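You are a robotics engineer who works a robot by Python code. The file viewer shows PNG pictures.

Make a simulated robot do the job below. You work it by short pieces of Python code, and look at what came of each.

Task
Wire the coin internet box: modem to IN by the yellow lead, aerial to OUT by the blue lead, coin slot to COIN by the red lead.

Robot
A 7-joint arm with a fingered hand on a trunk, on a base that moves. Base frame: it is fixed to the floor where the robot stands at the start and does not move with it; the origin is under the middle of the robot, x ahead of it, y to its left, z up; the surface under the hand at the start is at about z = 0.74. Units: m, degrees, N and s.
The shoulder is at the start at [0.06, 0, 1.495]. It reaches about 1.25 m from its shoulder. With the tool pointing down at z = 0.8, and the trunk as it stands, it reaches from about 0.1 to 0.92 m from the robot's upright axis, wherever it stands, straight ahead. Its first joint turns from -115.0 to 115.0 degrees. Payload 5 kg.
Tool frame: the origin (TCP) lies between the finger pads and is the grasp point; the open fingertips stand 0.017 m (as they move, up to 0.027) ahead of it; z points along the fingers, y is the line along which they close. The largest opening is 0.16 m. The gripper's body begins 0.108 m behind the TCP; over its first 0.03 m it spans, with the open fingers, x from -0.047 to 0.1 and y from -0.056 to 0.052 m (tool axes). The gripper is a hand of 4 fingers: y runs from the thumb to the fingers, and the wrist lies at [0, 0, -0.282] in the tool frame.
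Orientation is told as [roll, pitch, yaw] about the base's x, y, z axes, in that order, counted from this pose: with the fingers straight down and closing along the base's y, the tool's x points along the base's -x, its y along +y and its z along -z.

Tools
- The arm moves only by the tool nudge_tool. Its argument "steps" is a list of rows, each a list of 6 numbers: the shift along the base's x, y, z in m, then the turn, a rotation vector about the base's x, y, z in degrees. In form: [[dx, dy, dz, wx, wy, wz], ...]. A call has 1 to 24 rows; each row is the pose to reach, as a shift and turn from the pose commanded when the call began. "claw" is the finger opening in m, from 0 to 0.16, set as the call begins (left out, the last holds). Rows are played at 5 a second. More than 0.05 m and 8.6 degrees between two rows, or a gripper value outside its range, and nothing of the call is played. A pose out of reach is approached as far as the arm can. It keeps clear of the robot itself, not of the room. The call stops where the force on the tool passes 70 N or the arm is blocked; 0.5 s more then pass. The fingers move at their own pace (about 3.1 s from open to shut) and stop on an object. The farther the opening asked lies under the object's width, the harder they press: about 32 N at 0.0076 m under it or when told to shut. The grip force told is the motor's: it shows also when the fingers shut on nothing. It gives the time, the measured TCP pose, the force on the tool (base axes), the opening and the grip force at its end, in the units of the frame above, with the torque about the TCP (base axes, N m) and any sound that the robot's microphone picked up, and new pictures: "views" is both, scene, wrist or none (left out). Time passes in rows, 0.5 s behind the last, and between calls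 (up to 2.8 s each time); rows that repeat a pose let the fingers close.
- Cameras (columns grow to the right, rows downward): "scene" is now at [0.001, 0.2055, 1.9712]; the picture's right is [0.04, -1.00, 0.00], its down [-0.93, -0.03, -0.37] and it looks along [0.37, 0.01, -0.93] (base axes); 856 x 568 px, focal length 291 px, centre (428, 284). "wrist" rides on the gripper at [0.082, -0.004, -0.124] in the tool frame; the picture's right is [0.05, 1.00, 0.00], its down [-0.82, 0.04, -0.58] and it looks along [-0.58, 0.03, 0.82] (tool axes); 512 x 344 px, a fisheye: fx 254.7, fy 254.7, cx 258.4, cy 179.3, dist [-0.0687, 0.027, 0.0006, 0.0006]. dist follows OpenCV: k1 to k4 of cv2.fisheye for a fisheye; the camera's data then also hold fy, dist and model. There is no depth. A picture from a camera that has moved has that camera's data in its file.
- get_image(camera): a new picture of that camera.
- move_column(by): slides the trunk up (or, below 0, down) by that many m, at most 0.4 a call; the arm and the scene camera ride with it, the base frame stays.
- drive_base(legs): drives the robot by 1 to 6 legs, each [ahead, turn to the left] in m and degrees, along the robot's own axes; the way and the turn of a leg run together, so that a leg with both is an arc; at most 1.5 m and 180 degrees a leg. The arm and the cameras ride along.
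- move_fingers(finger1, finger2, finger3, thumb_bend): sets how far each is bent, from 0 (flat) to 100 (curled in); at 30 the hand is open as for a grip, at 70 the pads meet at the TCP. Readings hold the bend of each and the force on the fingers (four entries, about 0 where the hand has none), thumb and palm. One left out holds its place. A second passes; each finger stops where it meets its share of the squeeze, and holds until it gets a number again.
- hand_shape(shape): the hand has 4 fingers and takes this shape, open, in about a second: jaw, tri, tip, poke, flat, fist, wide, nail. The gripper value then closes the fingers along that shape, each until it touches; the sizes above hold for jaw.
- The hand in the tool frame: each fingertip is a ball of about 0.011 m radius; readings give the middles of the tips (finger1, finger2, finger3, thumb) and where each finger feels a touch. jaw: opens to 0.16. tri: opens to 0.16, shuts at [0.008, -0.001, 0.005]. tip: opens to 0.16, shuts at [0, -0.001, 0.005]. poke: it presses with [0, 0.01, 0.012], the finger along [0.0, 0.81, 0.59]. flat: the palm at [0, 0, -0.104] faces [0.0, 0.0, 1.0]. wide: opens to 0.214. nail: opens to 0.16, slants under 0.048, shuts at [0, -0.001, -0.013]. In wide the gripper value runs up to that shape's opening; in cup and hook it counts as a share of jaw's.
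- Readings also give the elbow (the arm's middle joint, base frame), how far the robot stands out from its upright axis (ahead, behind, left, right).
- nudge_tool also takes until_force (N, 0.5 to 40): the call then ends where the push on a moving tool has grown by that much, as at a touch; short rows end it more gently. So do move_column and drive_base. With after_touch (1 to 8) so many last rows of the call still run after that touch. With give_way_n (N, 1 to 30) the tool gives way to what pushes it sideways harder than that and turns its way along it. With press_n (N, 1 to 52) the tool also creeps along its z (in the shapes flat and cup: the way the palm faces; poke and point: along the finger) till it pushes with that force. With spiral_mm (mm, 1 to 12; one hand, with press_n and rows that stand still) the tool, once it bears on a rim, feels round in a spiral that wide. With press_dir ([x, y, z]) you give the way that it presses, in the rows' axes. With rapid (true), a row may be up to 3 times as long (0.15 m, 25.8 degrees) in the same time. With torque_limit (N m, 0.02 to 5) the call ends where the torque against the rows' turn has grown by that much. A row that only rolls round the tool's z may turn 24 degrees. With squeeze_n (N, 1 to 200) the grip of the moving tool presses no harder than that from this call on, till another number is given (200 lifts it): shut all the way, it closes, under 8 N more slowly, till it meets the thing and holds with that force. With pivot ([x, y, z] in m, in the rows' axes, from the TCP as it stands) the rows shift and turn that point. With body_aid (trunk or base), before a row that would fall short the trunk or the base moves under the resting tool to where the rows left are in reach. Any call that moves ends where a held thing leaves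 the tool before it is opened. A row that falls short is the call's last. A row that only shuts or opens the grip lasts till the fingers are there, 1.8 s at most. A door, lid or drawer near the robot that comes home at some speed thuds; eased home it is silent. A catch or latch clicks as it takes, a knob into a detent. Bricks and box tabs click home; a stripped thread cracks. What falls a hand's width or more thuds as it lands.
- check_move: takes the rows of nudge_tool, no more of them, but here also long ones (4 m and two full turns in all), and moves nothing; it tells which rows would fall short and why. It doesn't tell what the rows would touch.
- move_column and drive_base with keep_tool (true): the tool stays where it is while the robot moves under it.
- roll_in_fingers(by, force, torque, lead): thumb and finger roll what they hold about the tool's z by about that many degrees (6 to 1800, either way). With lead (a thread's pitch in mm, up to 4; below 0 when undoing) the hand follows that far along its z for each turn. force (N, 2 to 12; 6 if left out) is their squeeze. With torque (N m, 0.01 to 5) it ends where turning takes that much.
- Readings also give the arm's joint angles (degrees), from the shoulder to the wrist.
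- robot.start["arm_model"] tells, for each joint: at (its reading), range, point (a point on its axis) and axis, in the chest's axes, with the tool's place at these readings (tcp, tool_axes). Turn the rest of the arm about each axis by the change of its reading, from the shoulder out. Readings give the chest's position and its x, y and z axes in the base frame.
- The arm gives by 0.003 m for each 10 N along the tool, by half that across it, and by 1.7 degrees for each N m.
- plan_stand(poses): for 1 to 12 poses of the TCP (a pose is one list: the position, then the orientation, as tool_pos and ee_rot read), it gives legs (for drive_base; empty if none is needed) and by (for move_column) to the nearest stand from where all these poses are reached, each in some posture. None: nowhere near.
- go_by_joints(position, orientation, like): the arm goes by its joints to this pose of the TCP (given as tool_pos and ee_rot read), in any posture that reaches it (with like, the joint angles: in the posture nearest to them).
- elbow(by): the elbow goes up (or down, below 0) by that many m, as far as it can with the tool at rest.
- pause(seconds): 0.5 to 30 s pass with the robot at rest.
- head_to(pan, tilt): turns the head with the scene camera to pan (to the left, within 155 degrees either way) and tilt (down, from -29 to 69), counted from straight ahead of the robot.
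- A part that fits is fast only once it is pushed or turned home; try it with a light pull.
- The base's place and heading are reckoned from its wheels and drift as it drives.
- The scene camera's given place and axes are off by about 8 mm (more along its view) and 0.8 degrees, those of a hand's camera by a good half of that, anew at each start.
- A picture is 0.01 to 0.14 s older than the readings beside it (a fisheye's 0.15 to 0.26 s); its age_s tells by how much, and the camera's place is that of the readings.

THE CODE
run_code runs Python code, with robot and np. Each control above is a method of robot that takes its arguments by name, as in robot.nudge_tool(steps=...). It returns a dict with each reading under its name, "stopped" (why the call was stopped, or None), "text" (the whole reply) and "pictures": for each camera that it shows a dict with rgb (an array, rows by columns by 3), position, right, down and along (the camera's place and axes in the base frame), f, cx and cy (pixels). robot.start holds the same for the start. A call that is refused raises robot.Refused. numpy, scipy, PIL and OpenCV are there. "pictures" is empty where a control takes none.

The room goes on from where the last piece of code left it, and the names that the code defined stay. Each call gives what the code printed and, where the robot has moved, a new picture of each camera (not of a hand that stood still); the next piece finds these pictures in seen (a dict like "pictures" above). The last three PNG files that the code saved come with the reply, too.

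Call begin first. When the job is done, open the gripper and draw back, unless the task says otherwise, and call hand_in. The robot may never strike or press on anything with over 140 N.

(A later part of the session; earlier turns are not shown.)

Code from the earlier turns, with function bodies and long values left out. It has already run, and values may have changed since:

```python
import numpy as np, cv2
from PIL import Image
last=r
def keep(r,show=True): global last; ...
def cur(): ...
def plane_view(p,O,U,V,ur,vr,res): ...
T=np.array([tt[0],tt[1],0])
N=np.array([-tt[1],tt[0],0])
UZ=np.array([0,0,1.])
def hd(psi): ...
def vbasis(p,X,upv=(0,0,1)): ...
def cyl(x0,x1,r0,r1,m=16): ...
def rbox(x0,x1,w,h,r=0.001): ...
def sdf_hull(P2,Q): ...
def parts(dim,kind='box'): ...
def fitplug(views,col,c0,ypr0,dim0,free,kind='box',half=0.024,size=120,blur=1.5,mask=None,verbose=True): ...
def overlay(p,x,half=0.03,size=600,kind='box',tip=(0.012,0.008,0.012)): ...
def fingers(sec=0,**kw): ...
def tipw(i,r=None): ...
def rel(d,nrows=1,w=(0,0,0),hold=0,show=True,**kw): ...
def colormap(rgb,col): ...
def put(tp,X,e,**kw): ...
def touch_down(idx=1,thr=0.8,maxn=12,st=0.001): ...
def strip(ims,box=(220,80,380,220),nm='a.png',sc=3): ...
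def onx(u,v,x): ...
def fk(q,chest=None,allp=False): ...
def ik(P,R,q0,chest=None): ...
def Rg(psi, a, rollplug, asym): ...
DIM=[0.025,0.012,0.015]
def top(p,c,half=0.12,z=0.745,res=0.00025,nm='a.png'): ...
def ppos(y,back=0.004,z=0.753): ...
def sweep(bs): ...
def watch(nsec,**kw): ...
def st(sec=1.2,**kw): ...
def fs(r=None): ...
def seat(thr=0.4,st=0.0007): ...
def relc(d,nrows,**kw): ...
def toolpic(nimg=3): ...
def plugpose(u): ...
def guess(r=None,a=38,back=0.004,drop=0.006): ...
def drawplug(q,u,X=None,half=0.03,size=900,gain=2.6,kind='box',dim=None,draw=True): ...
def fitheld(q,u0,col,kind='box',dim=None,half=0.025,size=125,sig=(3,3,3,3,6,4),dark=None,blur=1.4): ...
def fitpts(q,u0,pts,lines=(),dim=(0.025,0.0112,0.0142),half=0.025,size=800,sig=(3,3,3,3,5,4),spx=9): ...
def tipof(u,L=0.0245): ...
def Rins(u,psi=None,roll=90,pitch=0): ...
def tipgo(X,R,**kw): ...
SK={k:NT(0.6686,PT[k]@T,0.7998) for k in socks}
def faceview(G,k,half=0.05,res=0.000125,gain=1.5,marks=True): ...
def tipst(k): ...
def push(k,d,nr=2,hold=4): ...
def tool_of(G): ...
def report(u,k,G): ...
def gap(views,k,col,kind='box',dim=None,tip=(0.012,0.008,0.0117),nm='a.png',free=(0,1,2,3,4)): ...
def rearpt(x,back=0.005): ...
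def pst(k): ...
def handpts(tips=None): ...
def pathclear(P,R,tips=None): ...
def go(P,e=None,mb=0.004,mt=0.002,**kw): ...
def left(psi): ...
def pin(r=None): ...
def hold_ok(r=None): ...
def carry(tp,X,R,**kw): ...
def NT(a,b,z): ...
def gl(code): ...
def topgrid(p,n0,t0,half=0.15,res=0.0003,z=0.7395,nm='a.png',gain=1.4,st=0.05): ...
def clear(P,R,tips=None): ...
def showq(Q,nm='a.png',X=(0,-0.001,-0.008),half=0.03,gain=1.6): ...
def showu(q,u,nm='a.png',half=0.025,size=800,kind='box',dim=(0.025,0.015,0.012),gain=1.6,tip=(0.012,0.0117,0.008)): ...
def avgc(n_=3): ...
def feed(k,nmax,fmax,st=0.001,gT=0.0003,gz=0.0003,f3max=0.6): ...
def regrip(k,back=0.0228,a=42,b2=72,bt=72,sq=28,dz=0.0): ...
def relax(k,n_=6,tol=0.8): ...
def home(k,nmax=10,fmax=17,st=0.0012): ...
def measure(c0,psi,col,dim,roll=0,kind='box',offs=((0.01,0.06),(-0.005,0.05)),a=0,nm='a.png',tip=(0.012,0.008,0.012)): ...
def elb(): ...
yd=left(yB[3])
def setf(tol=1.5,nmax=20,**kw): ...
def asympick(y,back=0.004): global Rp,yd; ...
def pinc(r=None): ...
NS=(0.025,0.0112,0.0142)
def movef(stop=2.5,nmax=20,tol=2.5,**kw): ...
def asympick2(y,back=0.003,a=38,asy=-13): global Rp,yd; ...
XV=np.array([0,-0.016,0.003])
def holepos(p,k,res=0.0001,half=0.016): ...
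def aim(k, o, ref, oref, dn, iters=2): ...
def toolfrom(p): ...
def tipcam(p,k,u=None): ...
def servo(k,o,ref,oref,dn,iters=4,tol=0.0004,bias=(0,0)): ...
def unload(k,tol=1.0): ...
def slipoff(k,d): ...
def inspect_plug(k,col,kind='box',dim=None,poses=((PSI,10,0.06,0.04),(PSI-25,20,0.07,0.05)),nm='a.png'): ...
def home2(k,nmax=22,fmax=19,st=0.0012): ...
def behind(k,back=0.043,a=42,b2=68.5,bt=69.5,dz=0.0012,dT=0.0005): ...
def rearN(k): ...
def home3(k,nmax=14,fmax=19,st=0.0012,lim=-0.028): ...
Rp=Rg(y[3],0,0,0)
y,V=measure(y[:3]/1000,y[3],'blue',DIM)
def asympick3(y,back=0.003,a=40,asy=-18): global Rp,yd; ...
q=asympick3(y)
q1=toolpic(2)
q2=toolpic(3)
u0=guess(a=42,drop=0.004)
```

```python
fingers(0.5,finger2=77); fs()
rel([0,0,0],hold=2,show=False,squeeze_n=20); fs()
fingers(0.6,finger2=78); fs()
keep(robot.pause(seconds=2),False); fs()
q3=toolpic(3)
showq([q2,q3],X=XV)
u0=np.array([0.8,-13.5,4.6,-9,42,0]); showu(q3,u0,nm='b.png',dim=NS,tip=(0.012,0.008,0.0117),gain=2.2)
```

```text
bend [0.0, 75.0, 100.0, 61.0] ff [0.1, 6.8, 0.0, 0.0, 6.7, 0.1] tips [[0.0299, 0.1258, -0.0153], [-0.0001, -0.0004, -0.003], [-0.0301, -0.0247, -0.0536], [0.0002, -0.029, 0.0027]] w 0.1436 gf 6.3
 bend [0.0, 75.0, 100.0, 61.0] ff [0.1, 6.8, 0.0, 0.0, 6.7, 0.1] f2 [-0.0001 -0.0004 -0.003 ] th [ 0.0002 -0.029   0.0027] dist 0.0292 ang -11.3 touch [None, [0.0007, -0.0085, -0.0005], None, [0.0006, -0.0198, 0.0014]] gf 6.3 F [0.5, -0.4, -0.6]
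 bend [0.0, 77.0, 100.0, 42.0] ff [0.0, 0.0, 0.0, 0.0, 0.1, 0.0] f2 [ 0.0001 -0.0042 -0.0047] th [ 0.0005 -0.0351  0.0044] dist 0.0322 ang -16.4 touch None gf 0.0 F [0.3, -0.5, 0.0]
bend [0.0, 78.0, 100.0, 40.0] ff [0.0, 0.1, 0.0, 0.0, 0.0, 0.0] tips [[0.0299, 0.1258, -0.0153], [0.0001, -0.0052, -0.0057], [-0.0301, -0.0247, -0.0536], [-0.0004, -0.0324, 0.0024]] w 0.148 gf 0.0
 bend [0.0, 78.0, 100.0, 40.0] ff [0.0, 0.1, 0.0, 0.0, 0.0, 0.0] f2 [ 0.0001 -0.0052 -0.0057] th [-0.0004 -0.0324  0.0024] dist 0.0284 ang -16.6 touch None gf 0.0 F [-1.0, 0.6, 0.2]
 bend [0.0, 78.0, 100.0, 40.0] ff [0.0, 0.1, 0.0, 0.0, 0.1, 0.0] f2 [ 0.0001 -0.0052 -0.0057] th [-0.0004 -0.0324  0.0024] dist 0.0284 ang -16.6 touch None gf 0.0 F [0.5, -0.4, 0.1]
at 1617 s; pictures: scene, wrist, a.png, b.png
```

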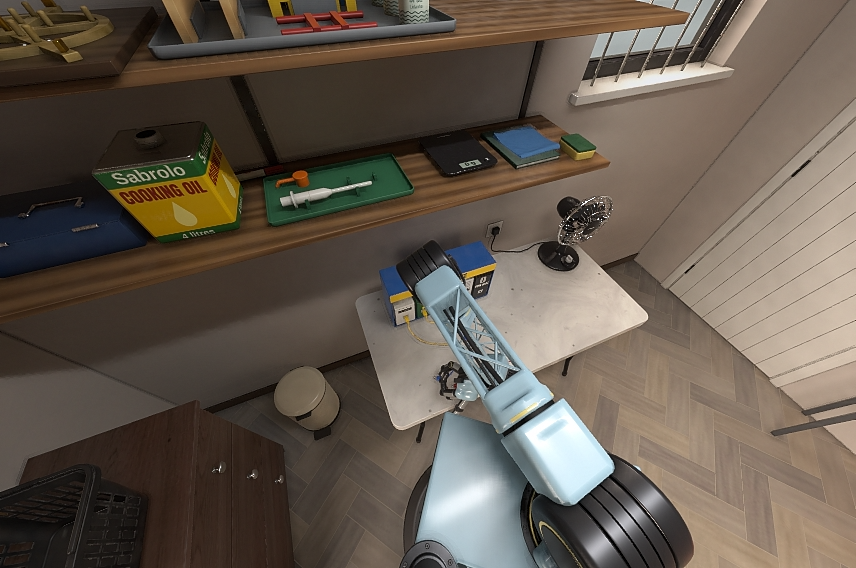

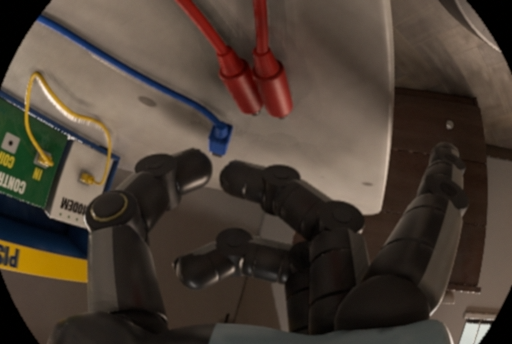

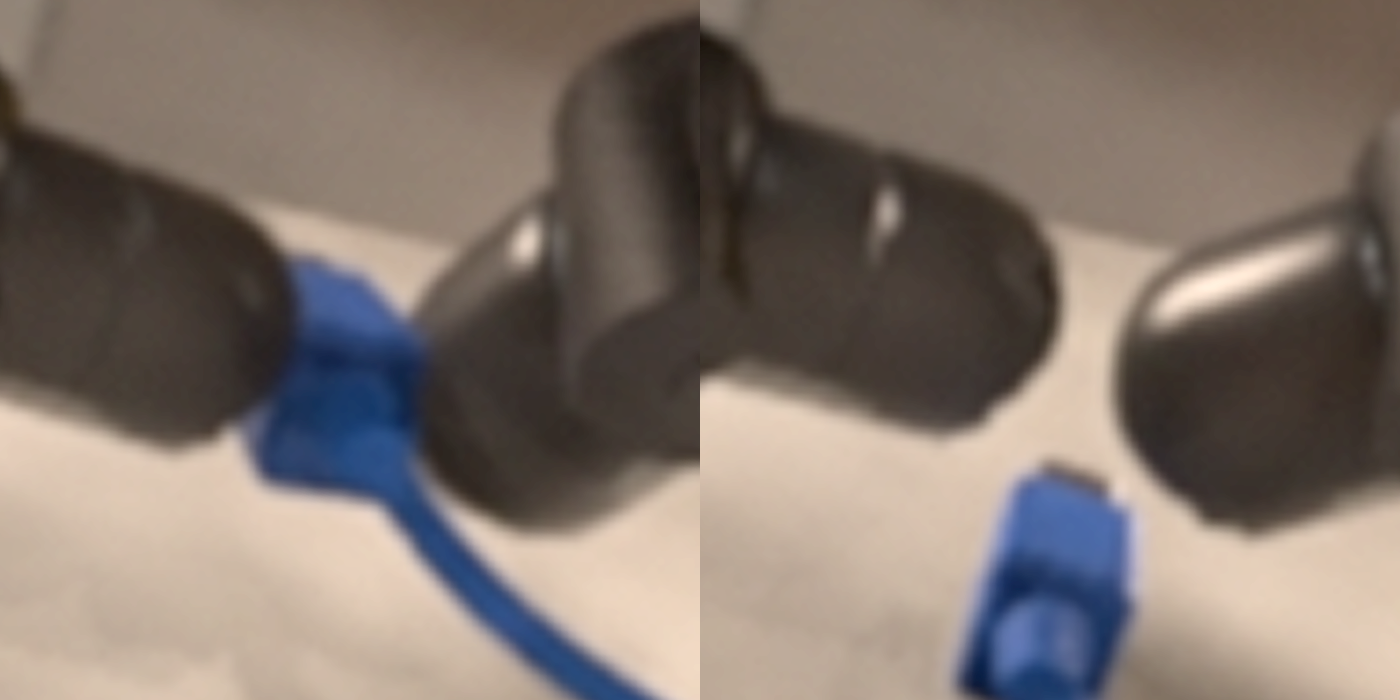

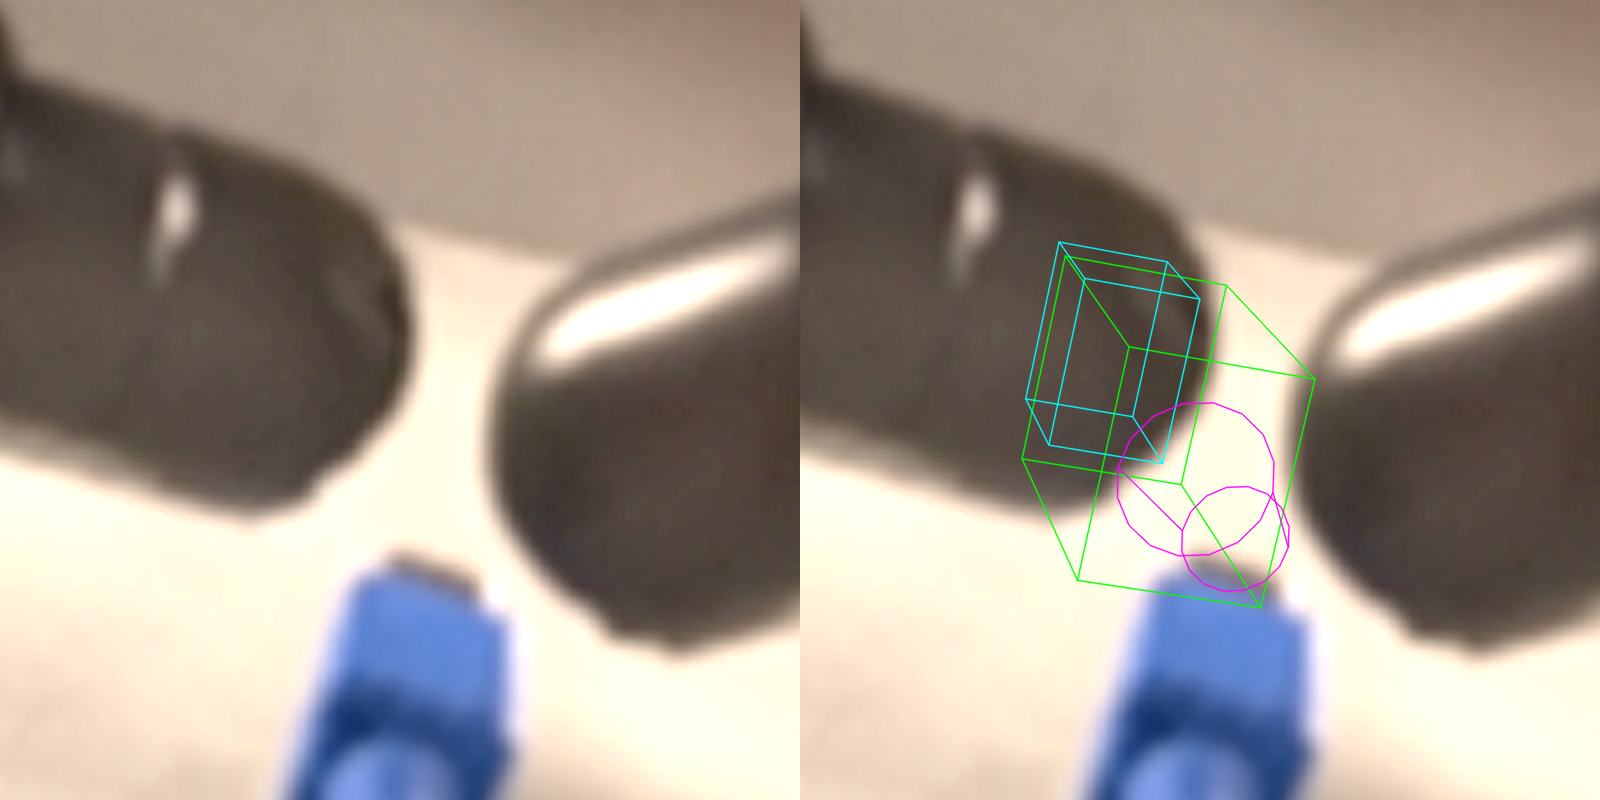

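```python
rel(UZ*0.05,4,show=False)
go(cur()[0]+UZ*0.0,Rg(111,0,0,0),show=False)
robot.hand_shape(shape='jaw'); keep(robot.pause(seconds=1),False); fs()
rel([0,0,0],hold=4,show=False,claw=0.07,squeeze_n=18); fs()
setf(finger1=0,finger3=100,finger2=60,thumb_bend=54,tol=2.1)
y,V=measure(y[:3]/1000,y[3],'blue',DIM)
print(y[:3]@N,y[:3]@T)
a2=fitplug(V,'blue',y[:3]/1000,[y[3],0,0],[0.025,0.012,0.0142],[0,1,3,6,7])
```

```text
bend [30.0, 30.0, 30.0, 28.0] ff [0.1, 0.0, 0.1, 0.0, 0.0, 0.0] f2 [-0.0004  0.0902  0.006 ] th [ 0.0008 -0.093   0.0033] dist 0.1832 ang 0.8 touch None gf 0.1 F [-0.2, -0.3, -0.4]
 bend [53.0, 53.0, 53.0, 53.0] ff [0.1, 0.0, 0.0, 0.1, 0.1, 0.0] f2 [0.0002 0.0457 0.0058] th [ 0.0002 -0.048   0.0041] dist 0.0937 ang 1.0 touch None gf 0.0 F [0.0, 0.2, 0.2]
setf 4 calls
 bend [1.0, 60.0, 100.0, 54.0] ff [0.1, 0.0, 0.0, 0.0, 0.0, 0.0] f2 [-0.0003  0.0315  0.006 ] th [ 0.0002 -0.0455  0.0036] dist 0.077 ang 1.8 touch None gf 0.0 F [0.1, 0.6, 0.3]
fit c [275.7906 279.723  747.    ] ypr [91.3446  0.      0.    ] dim [25. 12. 15.] rms 0.1273034625850334
389.22223935375655 -53.02333139060638
fit c [275.7346 280.147  747.    ] ypr [91.0307  0.      0.    ] dim [24.1806 11.6964 14.2   ] rms 0.11118887611030906
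at 1633 s; pictures: scene, wrist, a.png
```

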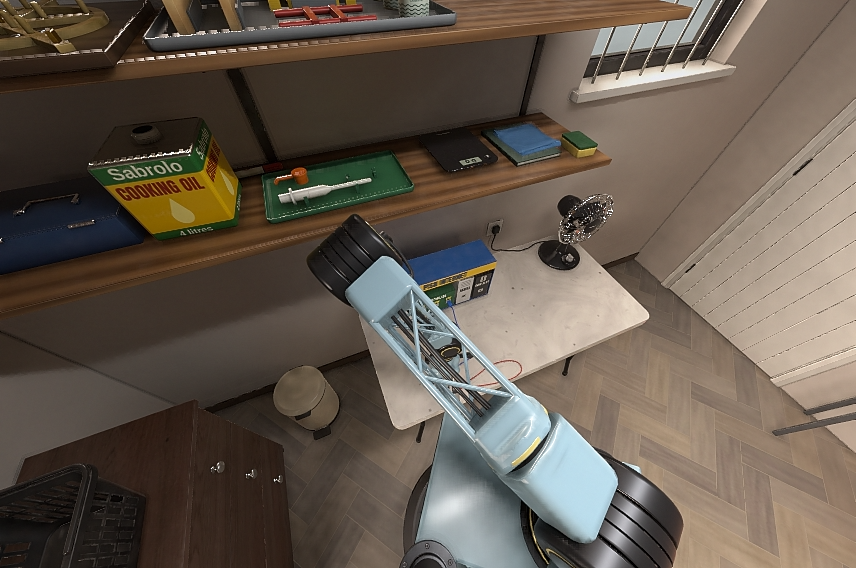

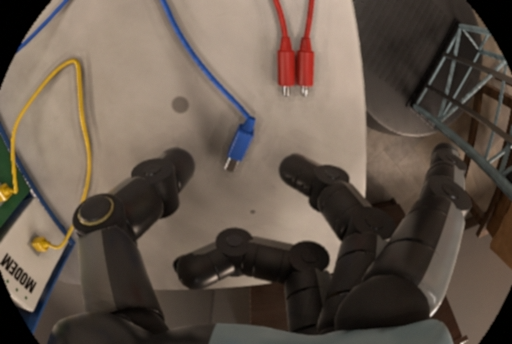

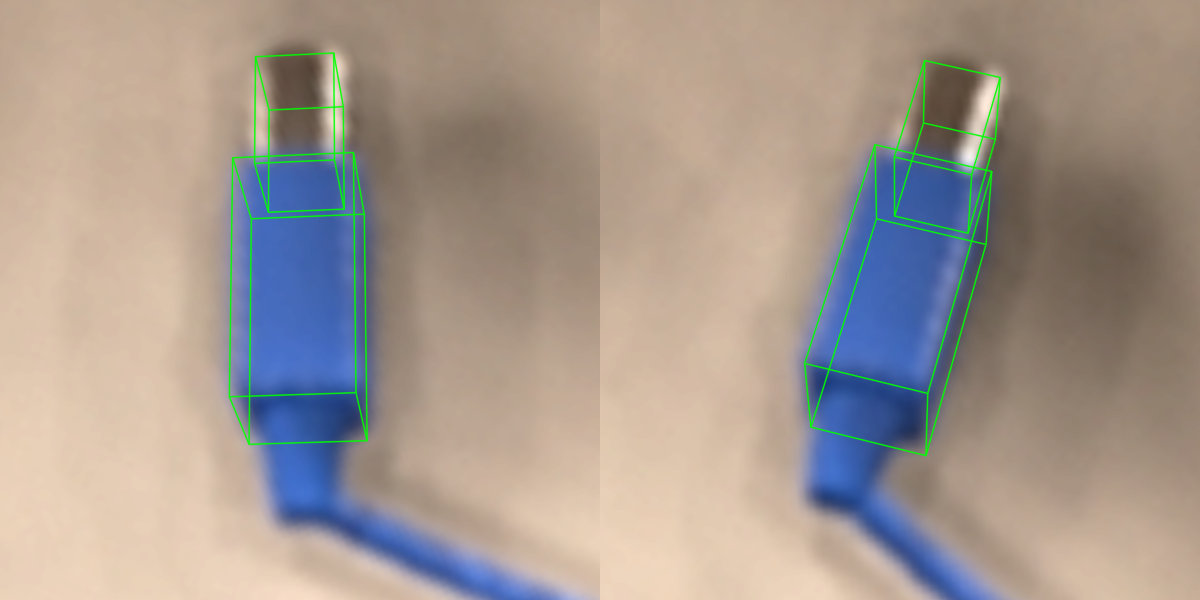

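```python
def asympick3(y,back=0.003,a=40,asy=-18,dpsi=0):
    global Rp,yd
    setf(finger1=0,finger3=100,finger2=76,thumb_bend=55,tol=2.1)
    Rp=Rg(y[3]+dpsi,a,0,asy); yd=left(y[3]+dpsi); F2=np.array([0,-0.0014,-0.0033])
    X=ppos(y,back,z=0.7522)+yd*(0.0056+0.0108+0.0035)
    put(F2,X+UZ*0.04,Rp,show=False,mt=-0.02); put(F2,X+UZ*0.015,Rp,show=False,step=0.01,mt=-0.02); elb()
    r=put(F2,X+UZ*0.004,Rp,step=0.004,until_force=2.5,show=False,mt=-0.03); print(r['stopped']); fs()
    for i in range(12):
        if max(last['finger forces'])>0.5: break
        rel([0,0,-0.0007],hold=1,show=False)
    fs(); print([tipw(i) for i in (1,3)],y[:3])
    return toolpic(2)
q=asympick3(y,dpsi=3,a=41); showq([q],X=XV,nm='b.png')
```

```text
setf 2 calls
 bend [0.0, 76.0, 100.0, 55.0] ff [0.1, 0.0, 0.0, 0.0, 0.0, 0.0] f2 [ 0.     -0.0019 -0.0029] th [ 0.0008 -0.0429  0.0036] dist 0.0415 ang -9.0 touch None gf 0.0 F [-0.5, 0.0, 0.1]
elbow N,T,z 0.43 -0.131 1.332 joints [-48.7, 88.7, -18.4, 130.2, -26.5, -86.8, -108.4]
None
 bend [0.0, 76.0, 100.0, 55.0] ff [0.0, 0.0, 0.0, 0.1, 0.0, 0.0] f2 [ 0.     -0.0019 -0.0029] th [ 0.0008 -0.0429  0.0036] dist 0.0415 ang -9.0 touch None gf 0.0 F [-1.0, -0.7, 0.6]
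 bend [0.0, 76.0, 100.0, 55.0] ff [0.1, 1.0, 0.0, 0.0, 0.0, 0.0] f2 [ 0.     -0.0019 -0.0029] th [ 0.0008 -0.0429  0.0036] dist 0.0415 ang -9.0 touch [None, [0.0059, 0.002, 0.0063], None, None] gf 0.5 F [-1.0, 0.2, 1.7]
[array([0.2565, 0.2746, 0.7514]), array([0.2978, 0.273 , 0.7556])] [275.7906 279.723  747.    ]
at 1642 s; pictures: scene, wrist, b.png
```

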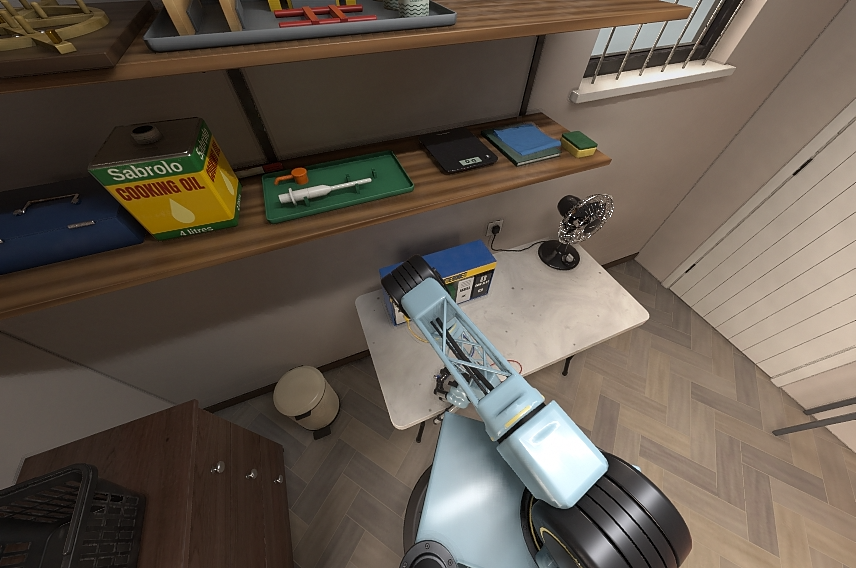

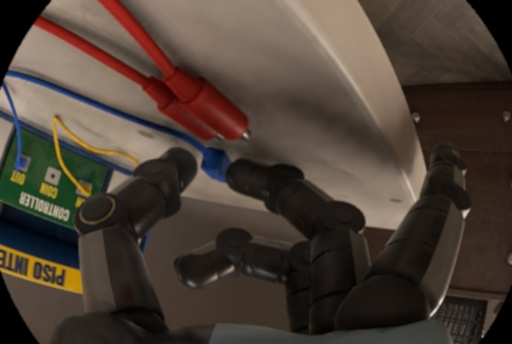

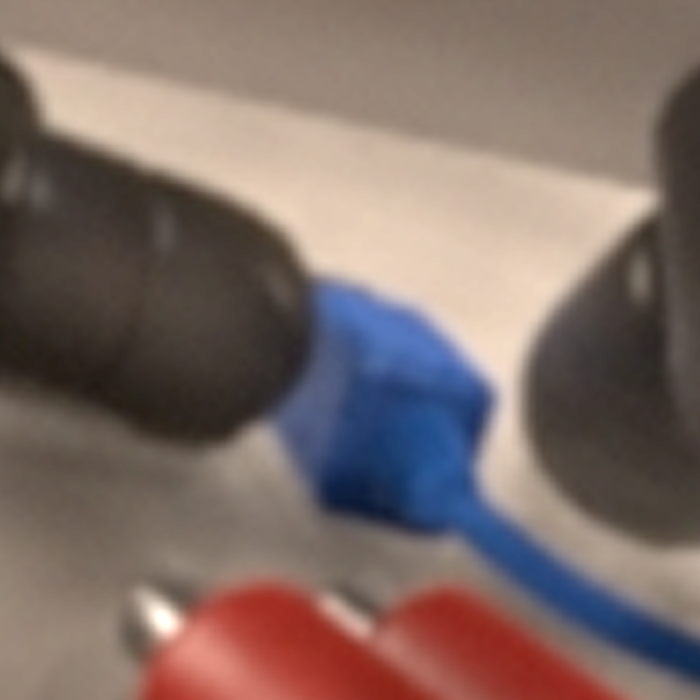

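```python
rel(hd(94)*0.001-yd*0.001-UZ*0.0003,1,hold=2,show=False); fs()
fingers(0.5,thumb_bend=57.5); fs()
fingers(0.5,thumb_bend=61); fs(); print([tipw(i) for i in (1,3)])
q1=toolpic(2)
relc(UZ*0.005,4,show=False,mt=-0.03); rel([0,0,0],hold=2,show=False); fs()
relc(UZ*0.012,4,show=False,mt=-0.03); keep(robot.pause(seconds=2),False); fs()
q2=toolpic(3)
showq([q1,q2],X=XV)
u0=np.array([0.8,-13.5,4.6,-9,42,0]); showu(q2,u0,nm='b.png',dim=NS,tip=(0.012,0.008,0.0117),gain=2.2)
```

```text
bend [0.0, 76.0, 100.0, 55.0] ff [0.1, 2.1, 0.0, 0.0, 0.0, 0.2] f2 [ 0.     -0.0019 -0.0029] th [ 0.0008 -0.0429  0.0036] dist 0.0415 ang -9.0 touch [None, [0.0059, 0.0035, 0.0053], None, None] gf 1.4 F [1.1, -0.6, 2.7]
bend [0.0, 76.0, 100.0, 57.0] ff [0.1, 1.7, 0.1, 0.0, 0.1, 0.0] tips [[0.0301, 0.1263, -0.016], [0.0, -0.0019, -0.0029], [-0.03, -0.0243, -0.052], [-0.0004, -0.0398, 0.0035]] w 0.1542 gf 1.0
 bend [0.0, 76.0, 100.0, 57.0] ff [0.1, 1.7, 0.1, 0.0, 0.1, 0.0] f2 [ 0.     -0.0019 -0.0029] th [-0.0004 -0.0398  0.0035] dist 0.0384 ang -9.6 touch [None, [0.0058, 0.0037, 0.0067], None, None] gf 1.0 F [-0.8, -0.2, 1.0]
bend [0.0, 75.0, 100.0, 60.0] ff [0.0, 9.3, 0.0, 0.0, 10.5, 0.0] tips [[0.0301, 0.1263, -0.016], [0.0001, -0.0007, -0.003], [-0.03, -0.0243, -0.052], [0.0, -0.0311, 0.003]] w 0.1464 gf 9.3
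 bend [0.0, 75.0, 100.0, 60.0] ff [0.0, 9.3, 0.0, 0.0, 10.5, 0.0] f2 [ 0.0001 -0.0007 -0.003 ] th [ 0.     -0.0311  0.003 ] dist 0.031 ang -11.2 touch [None, [0.0011, -0.0064, -0.0008], None, [0.0011, -0.0246, 0.0058]] gf 9.3 F [-0.9, 0.8, 4.4]
[array([0.2562, 0.2759, 0.7534]), array([0.2871, 0.2759, 0.7563])]
 bend [0.0, 76.0, 100.0, 60.0] ff [0.0, 6.3, 0.0, 0.0, 6.4, 0.0] f2 [ 0.0001 -0.0012 -0.0024] th [ 0.0006 -0.0327  0.0049] dist 0.0323 ang -13.0 touch [None, [0.0001, -0.0092, -0.0002], None, [-0.0001, -0.0232, 0.0012]] gf 6.3 F [-0.5, -0.2, 0.1]
 bend [0.0, 76.0, 100.0, 61.0] ff [0.1, 6.3, 0.0, 0.0, 6.2, 0.1] f2 [ 0.0001 -0.0022 -0.0025] th [ 0.0006 -0.0327  0.0049] dist 0.0314 ang -13.6 touch [None, [0.0, -0.0102, 0.0002], None, [0.0007, -0.0225, 0.0016]] gf 6.3 F [0.6, 0.8, -0.1]
 bend [0.0, 76.0, 100.0, 61.0] ff [0.1, 6.3, 0.0, 0.1, 6.3, 0.0] f2 [ 0.0001 -0.0022 -0.0025] th [ 0.0006 -0.0327  0.0049] dist 0.0314 ang -13.6 touch [None, [0.0005, -0.0091, 0.0002], None, [-0.0001, -0.0224, 0.0023]] gf 6.4 F [0.6, 0.0, 0.3]
 bend [0.0, 76.0, 100.0, 61.0] ff [0.0, 6.3, 0.0, 0.0, 6.3, 0.0] f2 [ 0.0001 -0.0022 -0.0025] th [ 0.0006 -0.0327  0.0049] dist 0.0314 ang -13.6 touch [None, [0.0001, -0.0101, -0.0004], None, [-0.0004, -0.0231, 0.0025]] gf 6.1 F [-0.3, 0.5, -1.2]
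at 1651 s; pictures: scene, wrist, a.png, b.png
```

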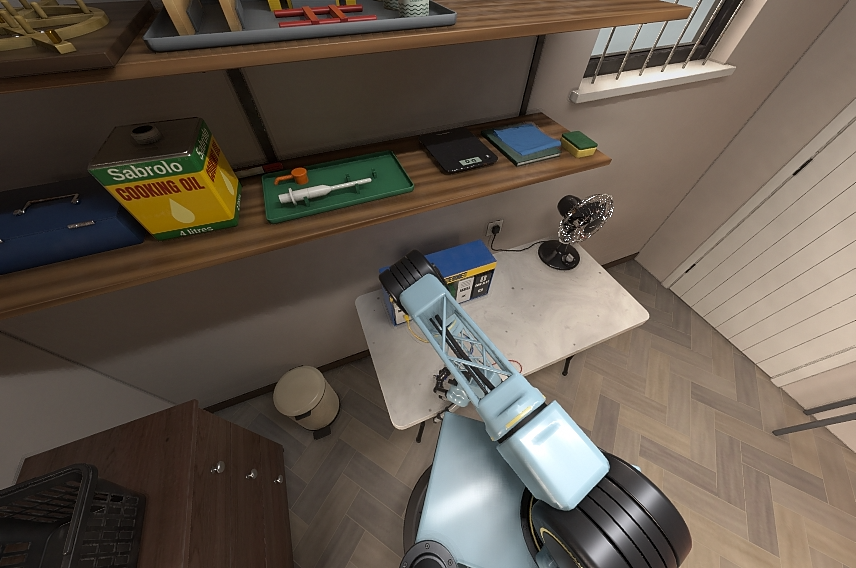

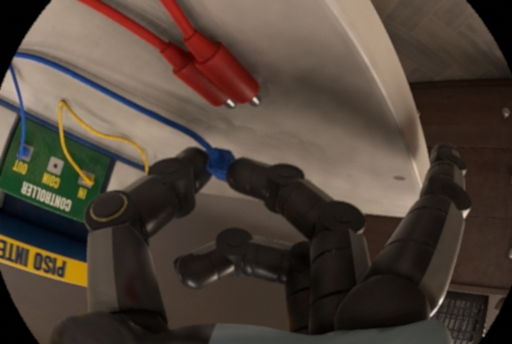

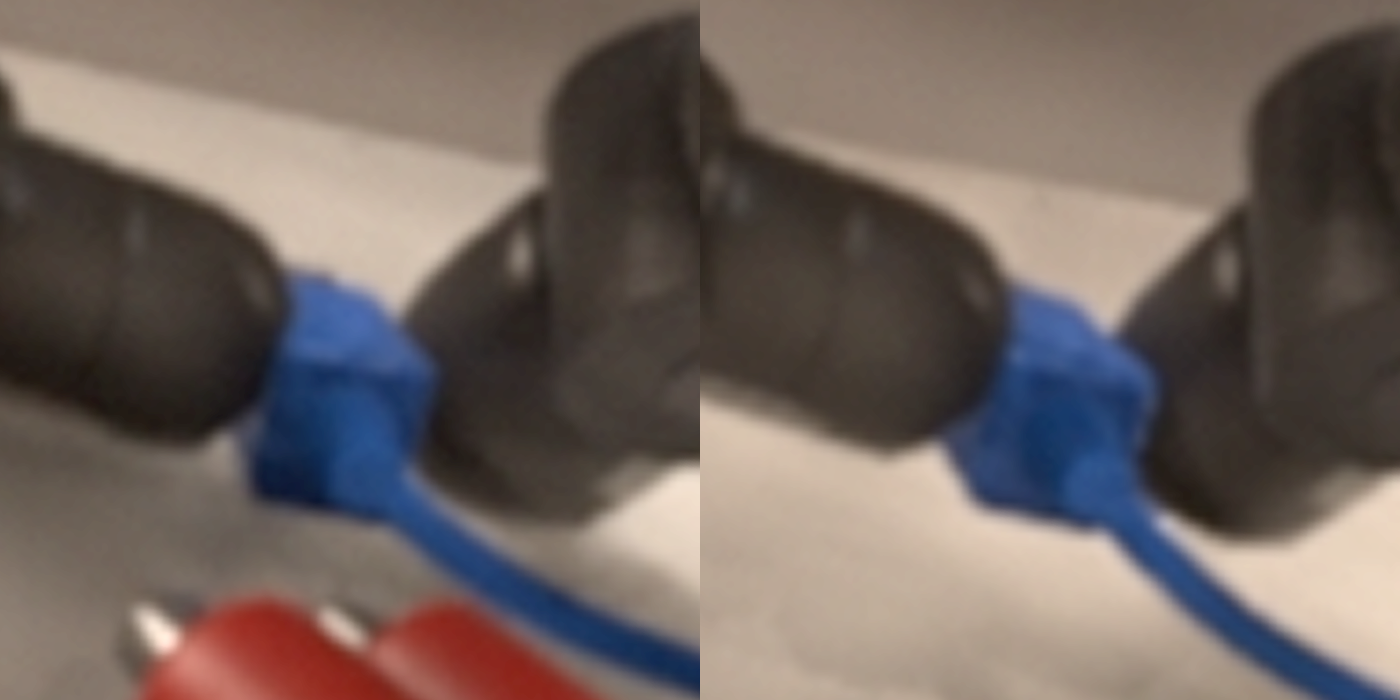

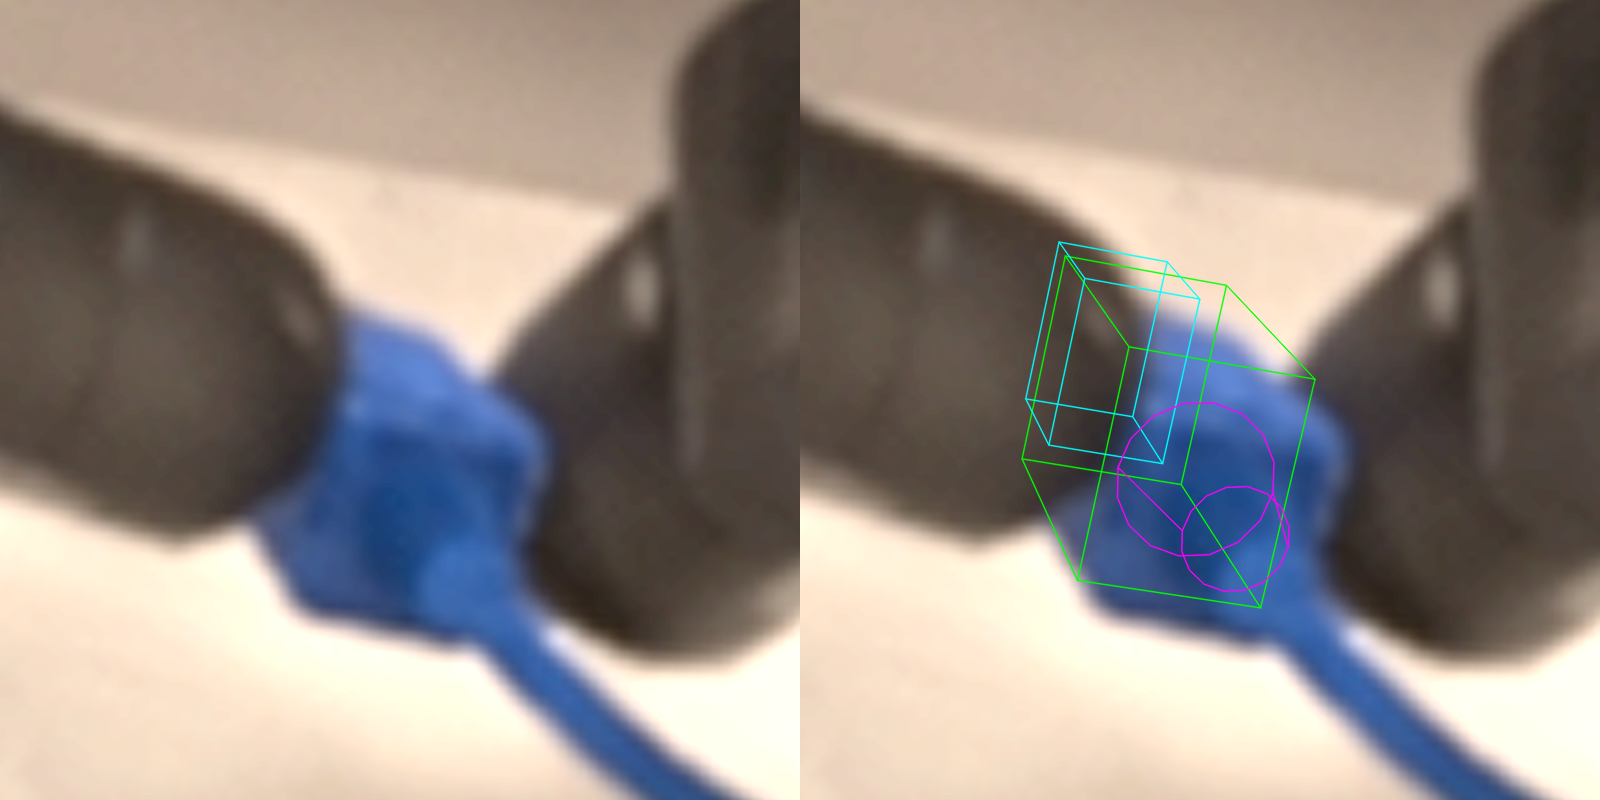

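```python
keep(robot.pause(seconds=4),False); fs()
q3=toolpic(4)
pts=[('rBL',(298,614)),('rTR',(555,436)),('fTR',(441,333)),('fBL',(246,520)),('boot',(468,592))]
lines=[('fTL','fTR',(370,307)),('rBL','rBR',(350,624)),('rBL','rBR',(440,647)),('fBL','rBL',(272,568)),('rTR','rBR',(540,490))]
uh=fitpts(q2,np.array([2.5,-14.8,4.5,-12,42,0.]),pts,lines,dim=NS)
showu(q3,uh,nm='b.png',dim=NS,tip=(0.012,0.008,0.0117),gain=2.2)
showq([q2,q3],X=XV); print(tipof(uh))
```

```text
bend [0.0, 76.0, 100.0, 61.0] ff [0.0, 6.3, 0.1, 0.1, 6.3, 0.0] f2 [ 0.0001 -0.0022 -0.0025] th [ 0.0006 -0.0327  0.0049] dist 0.0314 ang -13.6 touch [None, [-0.0005, -0.0097, -0.0003], None, [0.0003, -0.0233, 0.002]] gf 5.9 F [0.0, -0.8, -0.8]
held [  3.9706 -15.2099   4.5572 -12.8568  43.0487  -1.9549] sd [1.1131 0.3051 1.7869 1.7463 0.8181 1.4581] res [ 0.7  0.9 -0.3 -0.9  1.2 -0.1 -0.8 -2.3  0.7 -0.8 -1.2 -1.2 -0.2  0.6 -1.   0.5 -0.1  0.  -0.3  0.2 -0.5]
[-0.0139 -0.0123  0.021 ]
at 1655 s; pictures: scene, wrist, b.png, a.png
```

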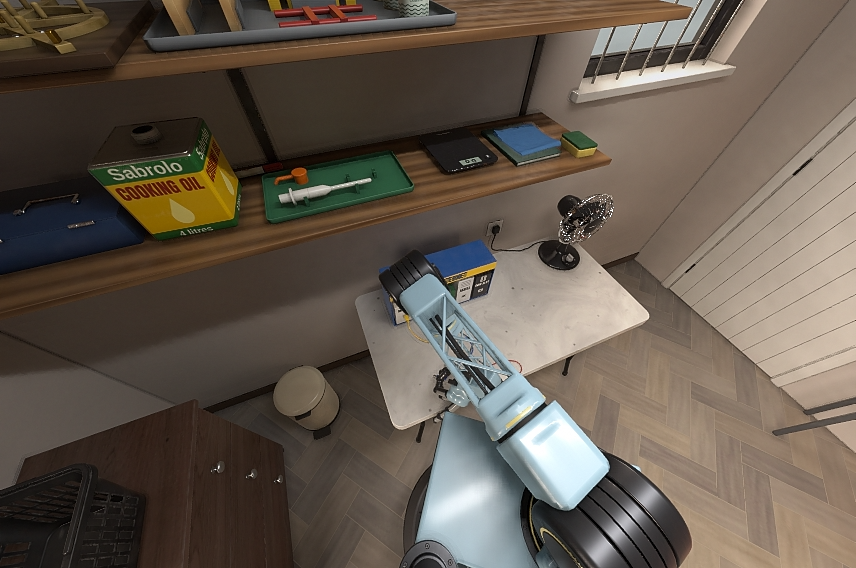

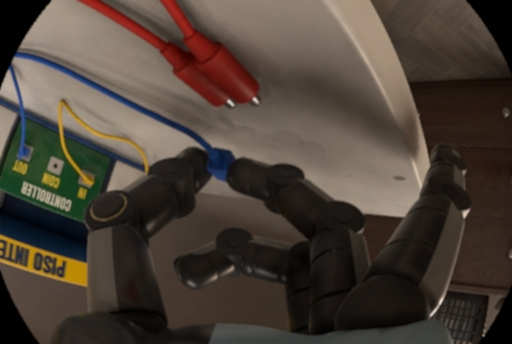

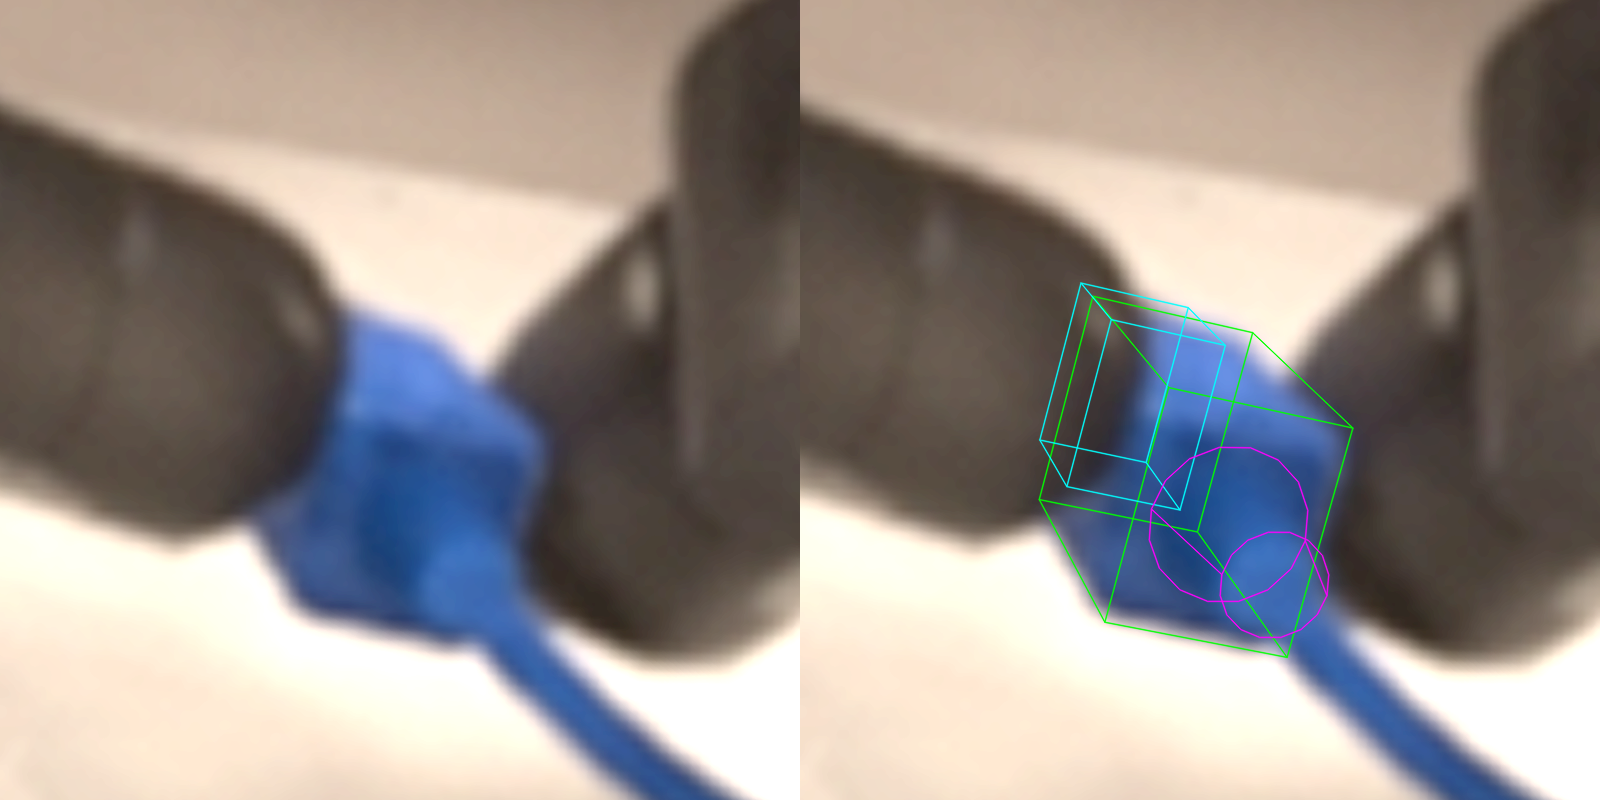

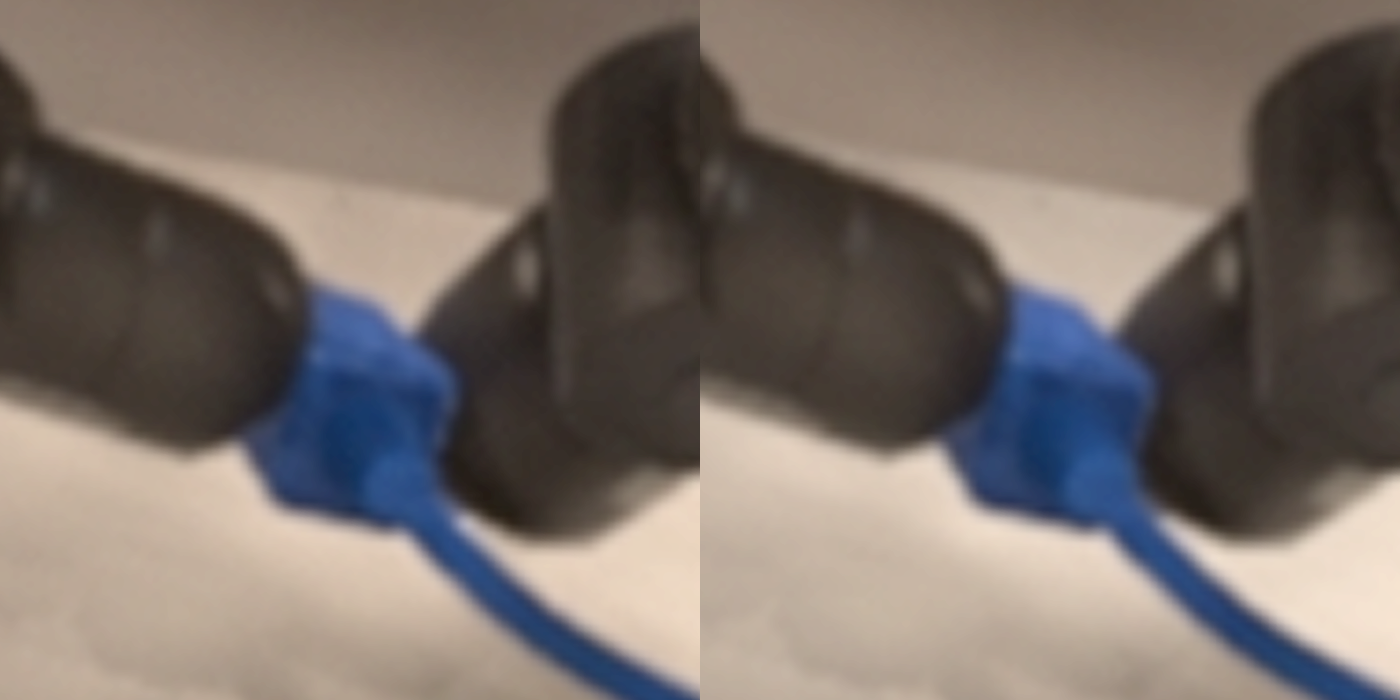

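```python
c_,_=plugpose(uh)
relc(UZ*0.04,4,show=False,mt=-0.03)
carry(c_,NT(0.44,0.03,0.82),Rins(uh,psi=65,roll=0),show=False); fs(); elb()
carry(c_,NT(0.50,0.12,0.825),Rins(uh,roll=20),show=False); fs(); elb()
carry(c_,NT(0.54,0.17,0.825),Rins(uh,roll=55),show=False); fs(); elb()
qa=toolpic(2)
carry(c_,NT(0.57,0.184,0.82),Rins(uh,roll=90),show=False); fs(); elb()
qb=toolpic(3)
showq([q3,qa,qb],X=XV)
```

```text
bend [0.0, 76.0, 100.0, 61.0] ff [0.1, 6.3, 0.1, 0.1, 6.3, 0.0] f2 [ 0.0001 -0.0022 -0.0025] th [ 0.0006 -0.0327  0.0049] dist 0.0314 ang -13.6 touch [None, [0.0001, -0.0102, 0.0004], None, [0.0006, -0.0231, 0.0019]] gf 5.8 F [-0.3, 0.5, 0.0]
 bend [0.0, 76.0, 100.0, 61.0] ff [0.0, 6.3, 0.0, 0.1, 6.4, 0.0] f2 [ 0.0001 -0.0022 -0.0025] th [ 0.0006 -0.0327  0.0049] dist 0.0314 ang -13.6 touch [None, [-0.0003, -0.0102, 0.0003], None, [-0.0006, -0.0233, 0.002]] gf 6.4 F [0.2, 0.3, -0.6]
elbow N,T,z 0.429 -0.075 1.432 joints [-41.7, 77.7, -17.6, 132.8, -20.1, -77.8, -94.1]
 bend [0.0, 76.0, 100.0, 61.0] ff [0.0, 6.3, 0.0, 0.0, 6.3, 0.0] f2 [ 0.0001 -0.0022 -0.0025] th [ 0.0006 -0.0327  0.0049] dist 0.0314 ang -13.6 touch [None, [0.0003, -0.0098, 0.0005], None, [0.0003, -0.0227, 0.0017]] gf 6.2 F [-0.3, -0.8, -0.2]
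elbow N,T,z 0.412 0.048 1.488 joints [-27.2, 70.7, -12.8, 124.8, -25.3, -60.8, -67.5]
 bend [0.0, 76.0, 100.0, 61.0] ff [0.0, 6.2, 0.1, 0.0, 6.3, 0.1] f2 [ 0.0001 -0.0022 -0.0025] th [ 0.0006 -0.0327  0.0049] dist 0.0314 ang -13.6 touch [None, [-0.0004, -0.0101, -0.0001], None, [-0.0004, -0.0223, 0.0014]] gf 6.0 F [-1.0, -0.4, 0.0]
elbow N,T,z 0.349 0.221 1.46 joints [-5.2, 74.1, -7.8, 105.4, -71.6, -62.3, -26.4]
 bend [0.0, 76.0, 100.0, 61.0] ff [0.0, 6.2, 0.0, 0.1, 6.3, 0.1] f2 [ 0.0001 -0.0022 -0.0025] th [ 0.0006 -0.0327  0.0049] dist 0.0314 ang -13.6 touch [None, [0.0005, -0.0107, 0.0002], None, [-0.0004, -0.023, 0.0018]] gf 6.2 F [0.2, -0.6, -0.1]
elbow N,T,z 0.309 0.286 1.339 joints [3.9, 87.8, -3.7, 82.3, -89.6, -81.8, 8.3]
at 1665 s; pictures: scene, wrist, a.png
```

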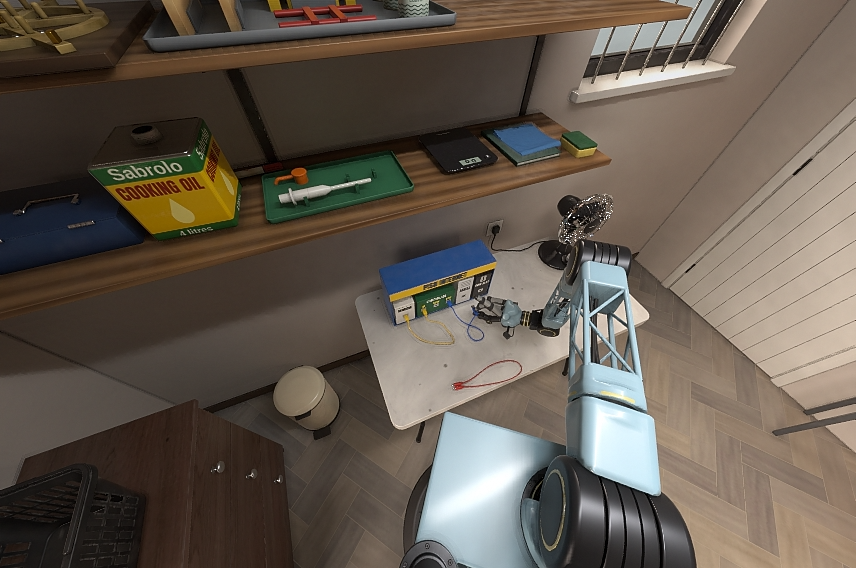

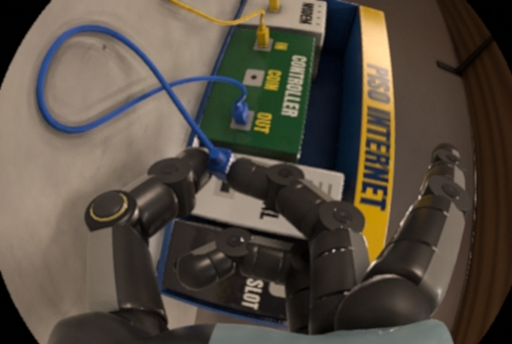

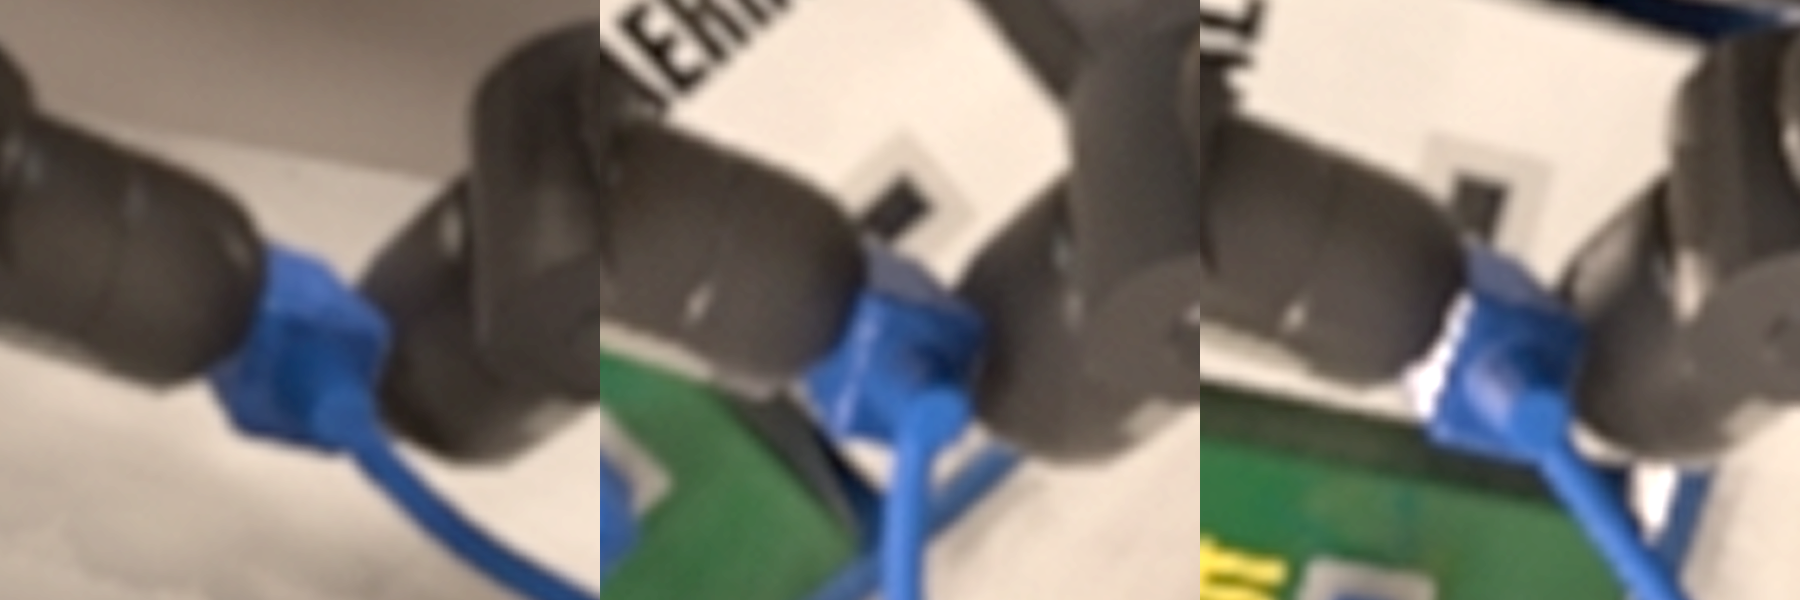

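```python
k='aerial'
Ri=Rins(uh,roll=90)
carry(tipof(uh),SK[k]-N*0.02-T*0.016+UZ*0.001,Ri,step=0.01,show=False,mt=-0.002); fs(); print(clear(*cur()))
keep(robot.pause(seconds=0.6),False); p0=avgc(4)
v0=plane_view(p0,SK[k],T,UZ,(-0.15,0.1),(-0.06,0.09),0.0002)
Image.fromarray(np.clip(v0*1.3,0,255).astype(np.uint8)).save('a.png')
oo=holepos(p0,k); oc=holepos(p0,'COIN'); print(tipcam(p0,k))
```

```text
 bend [0.0, 76.0, 100.0, 61.0] ff [0.0, 6.2, 0.0, 0.0, 6.4, 0.0] f2 [ 0.0001 -0.0022 -0.0025] th [ 0.0006 -0.0327  0.0049] dist 0.0314 ang -13.6 touch [None, [0.0002, -0.0105, -0.0007], None, [0.0008, -0.0227, 0.0022]] gf 6.9 F [0.1, -0.4, 0.3]
((0.0301, 'th'), (0.0077, 'thk'))
aerial hole dT,dz mm [-7.91  3.51] size 20.7 23.3
COIN hole dT,dz mm [-0.53 -0.71] size 5.7 5.9
[-0.0212 -0.0163  0.0001]
at 1667 s; pictures: scene, wrist, a.png
```

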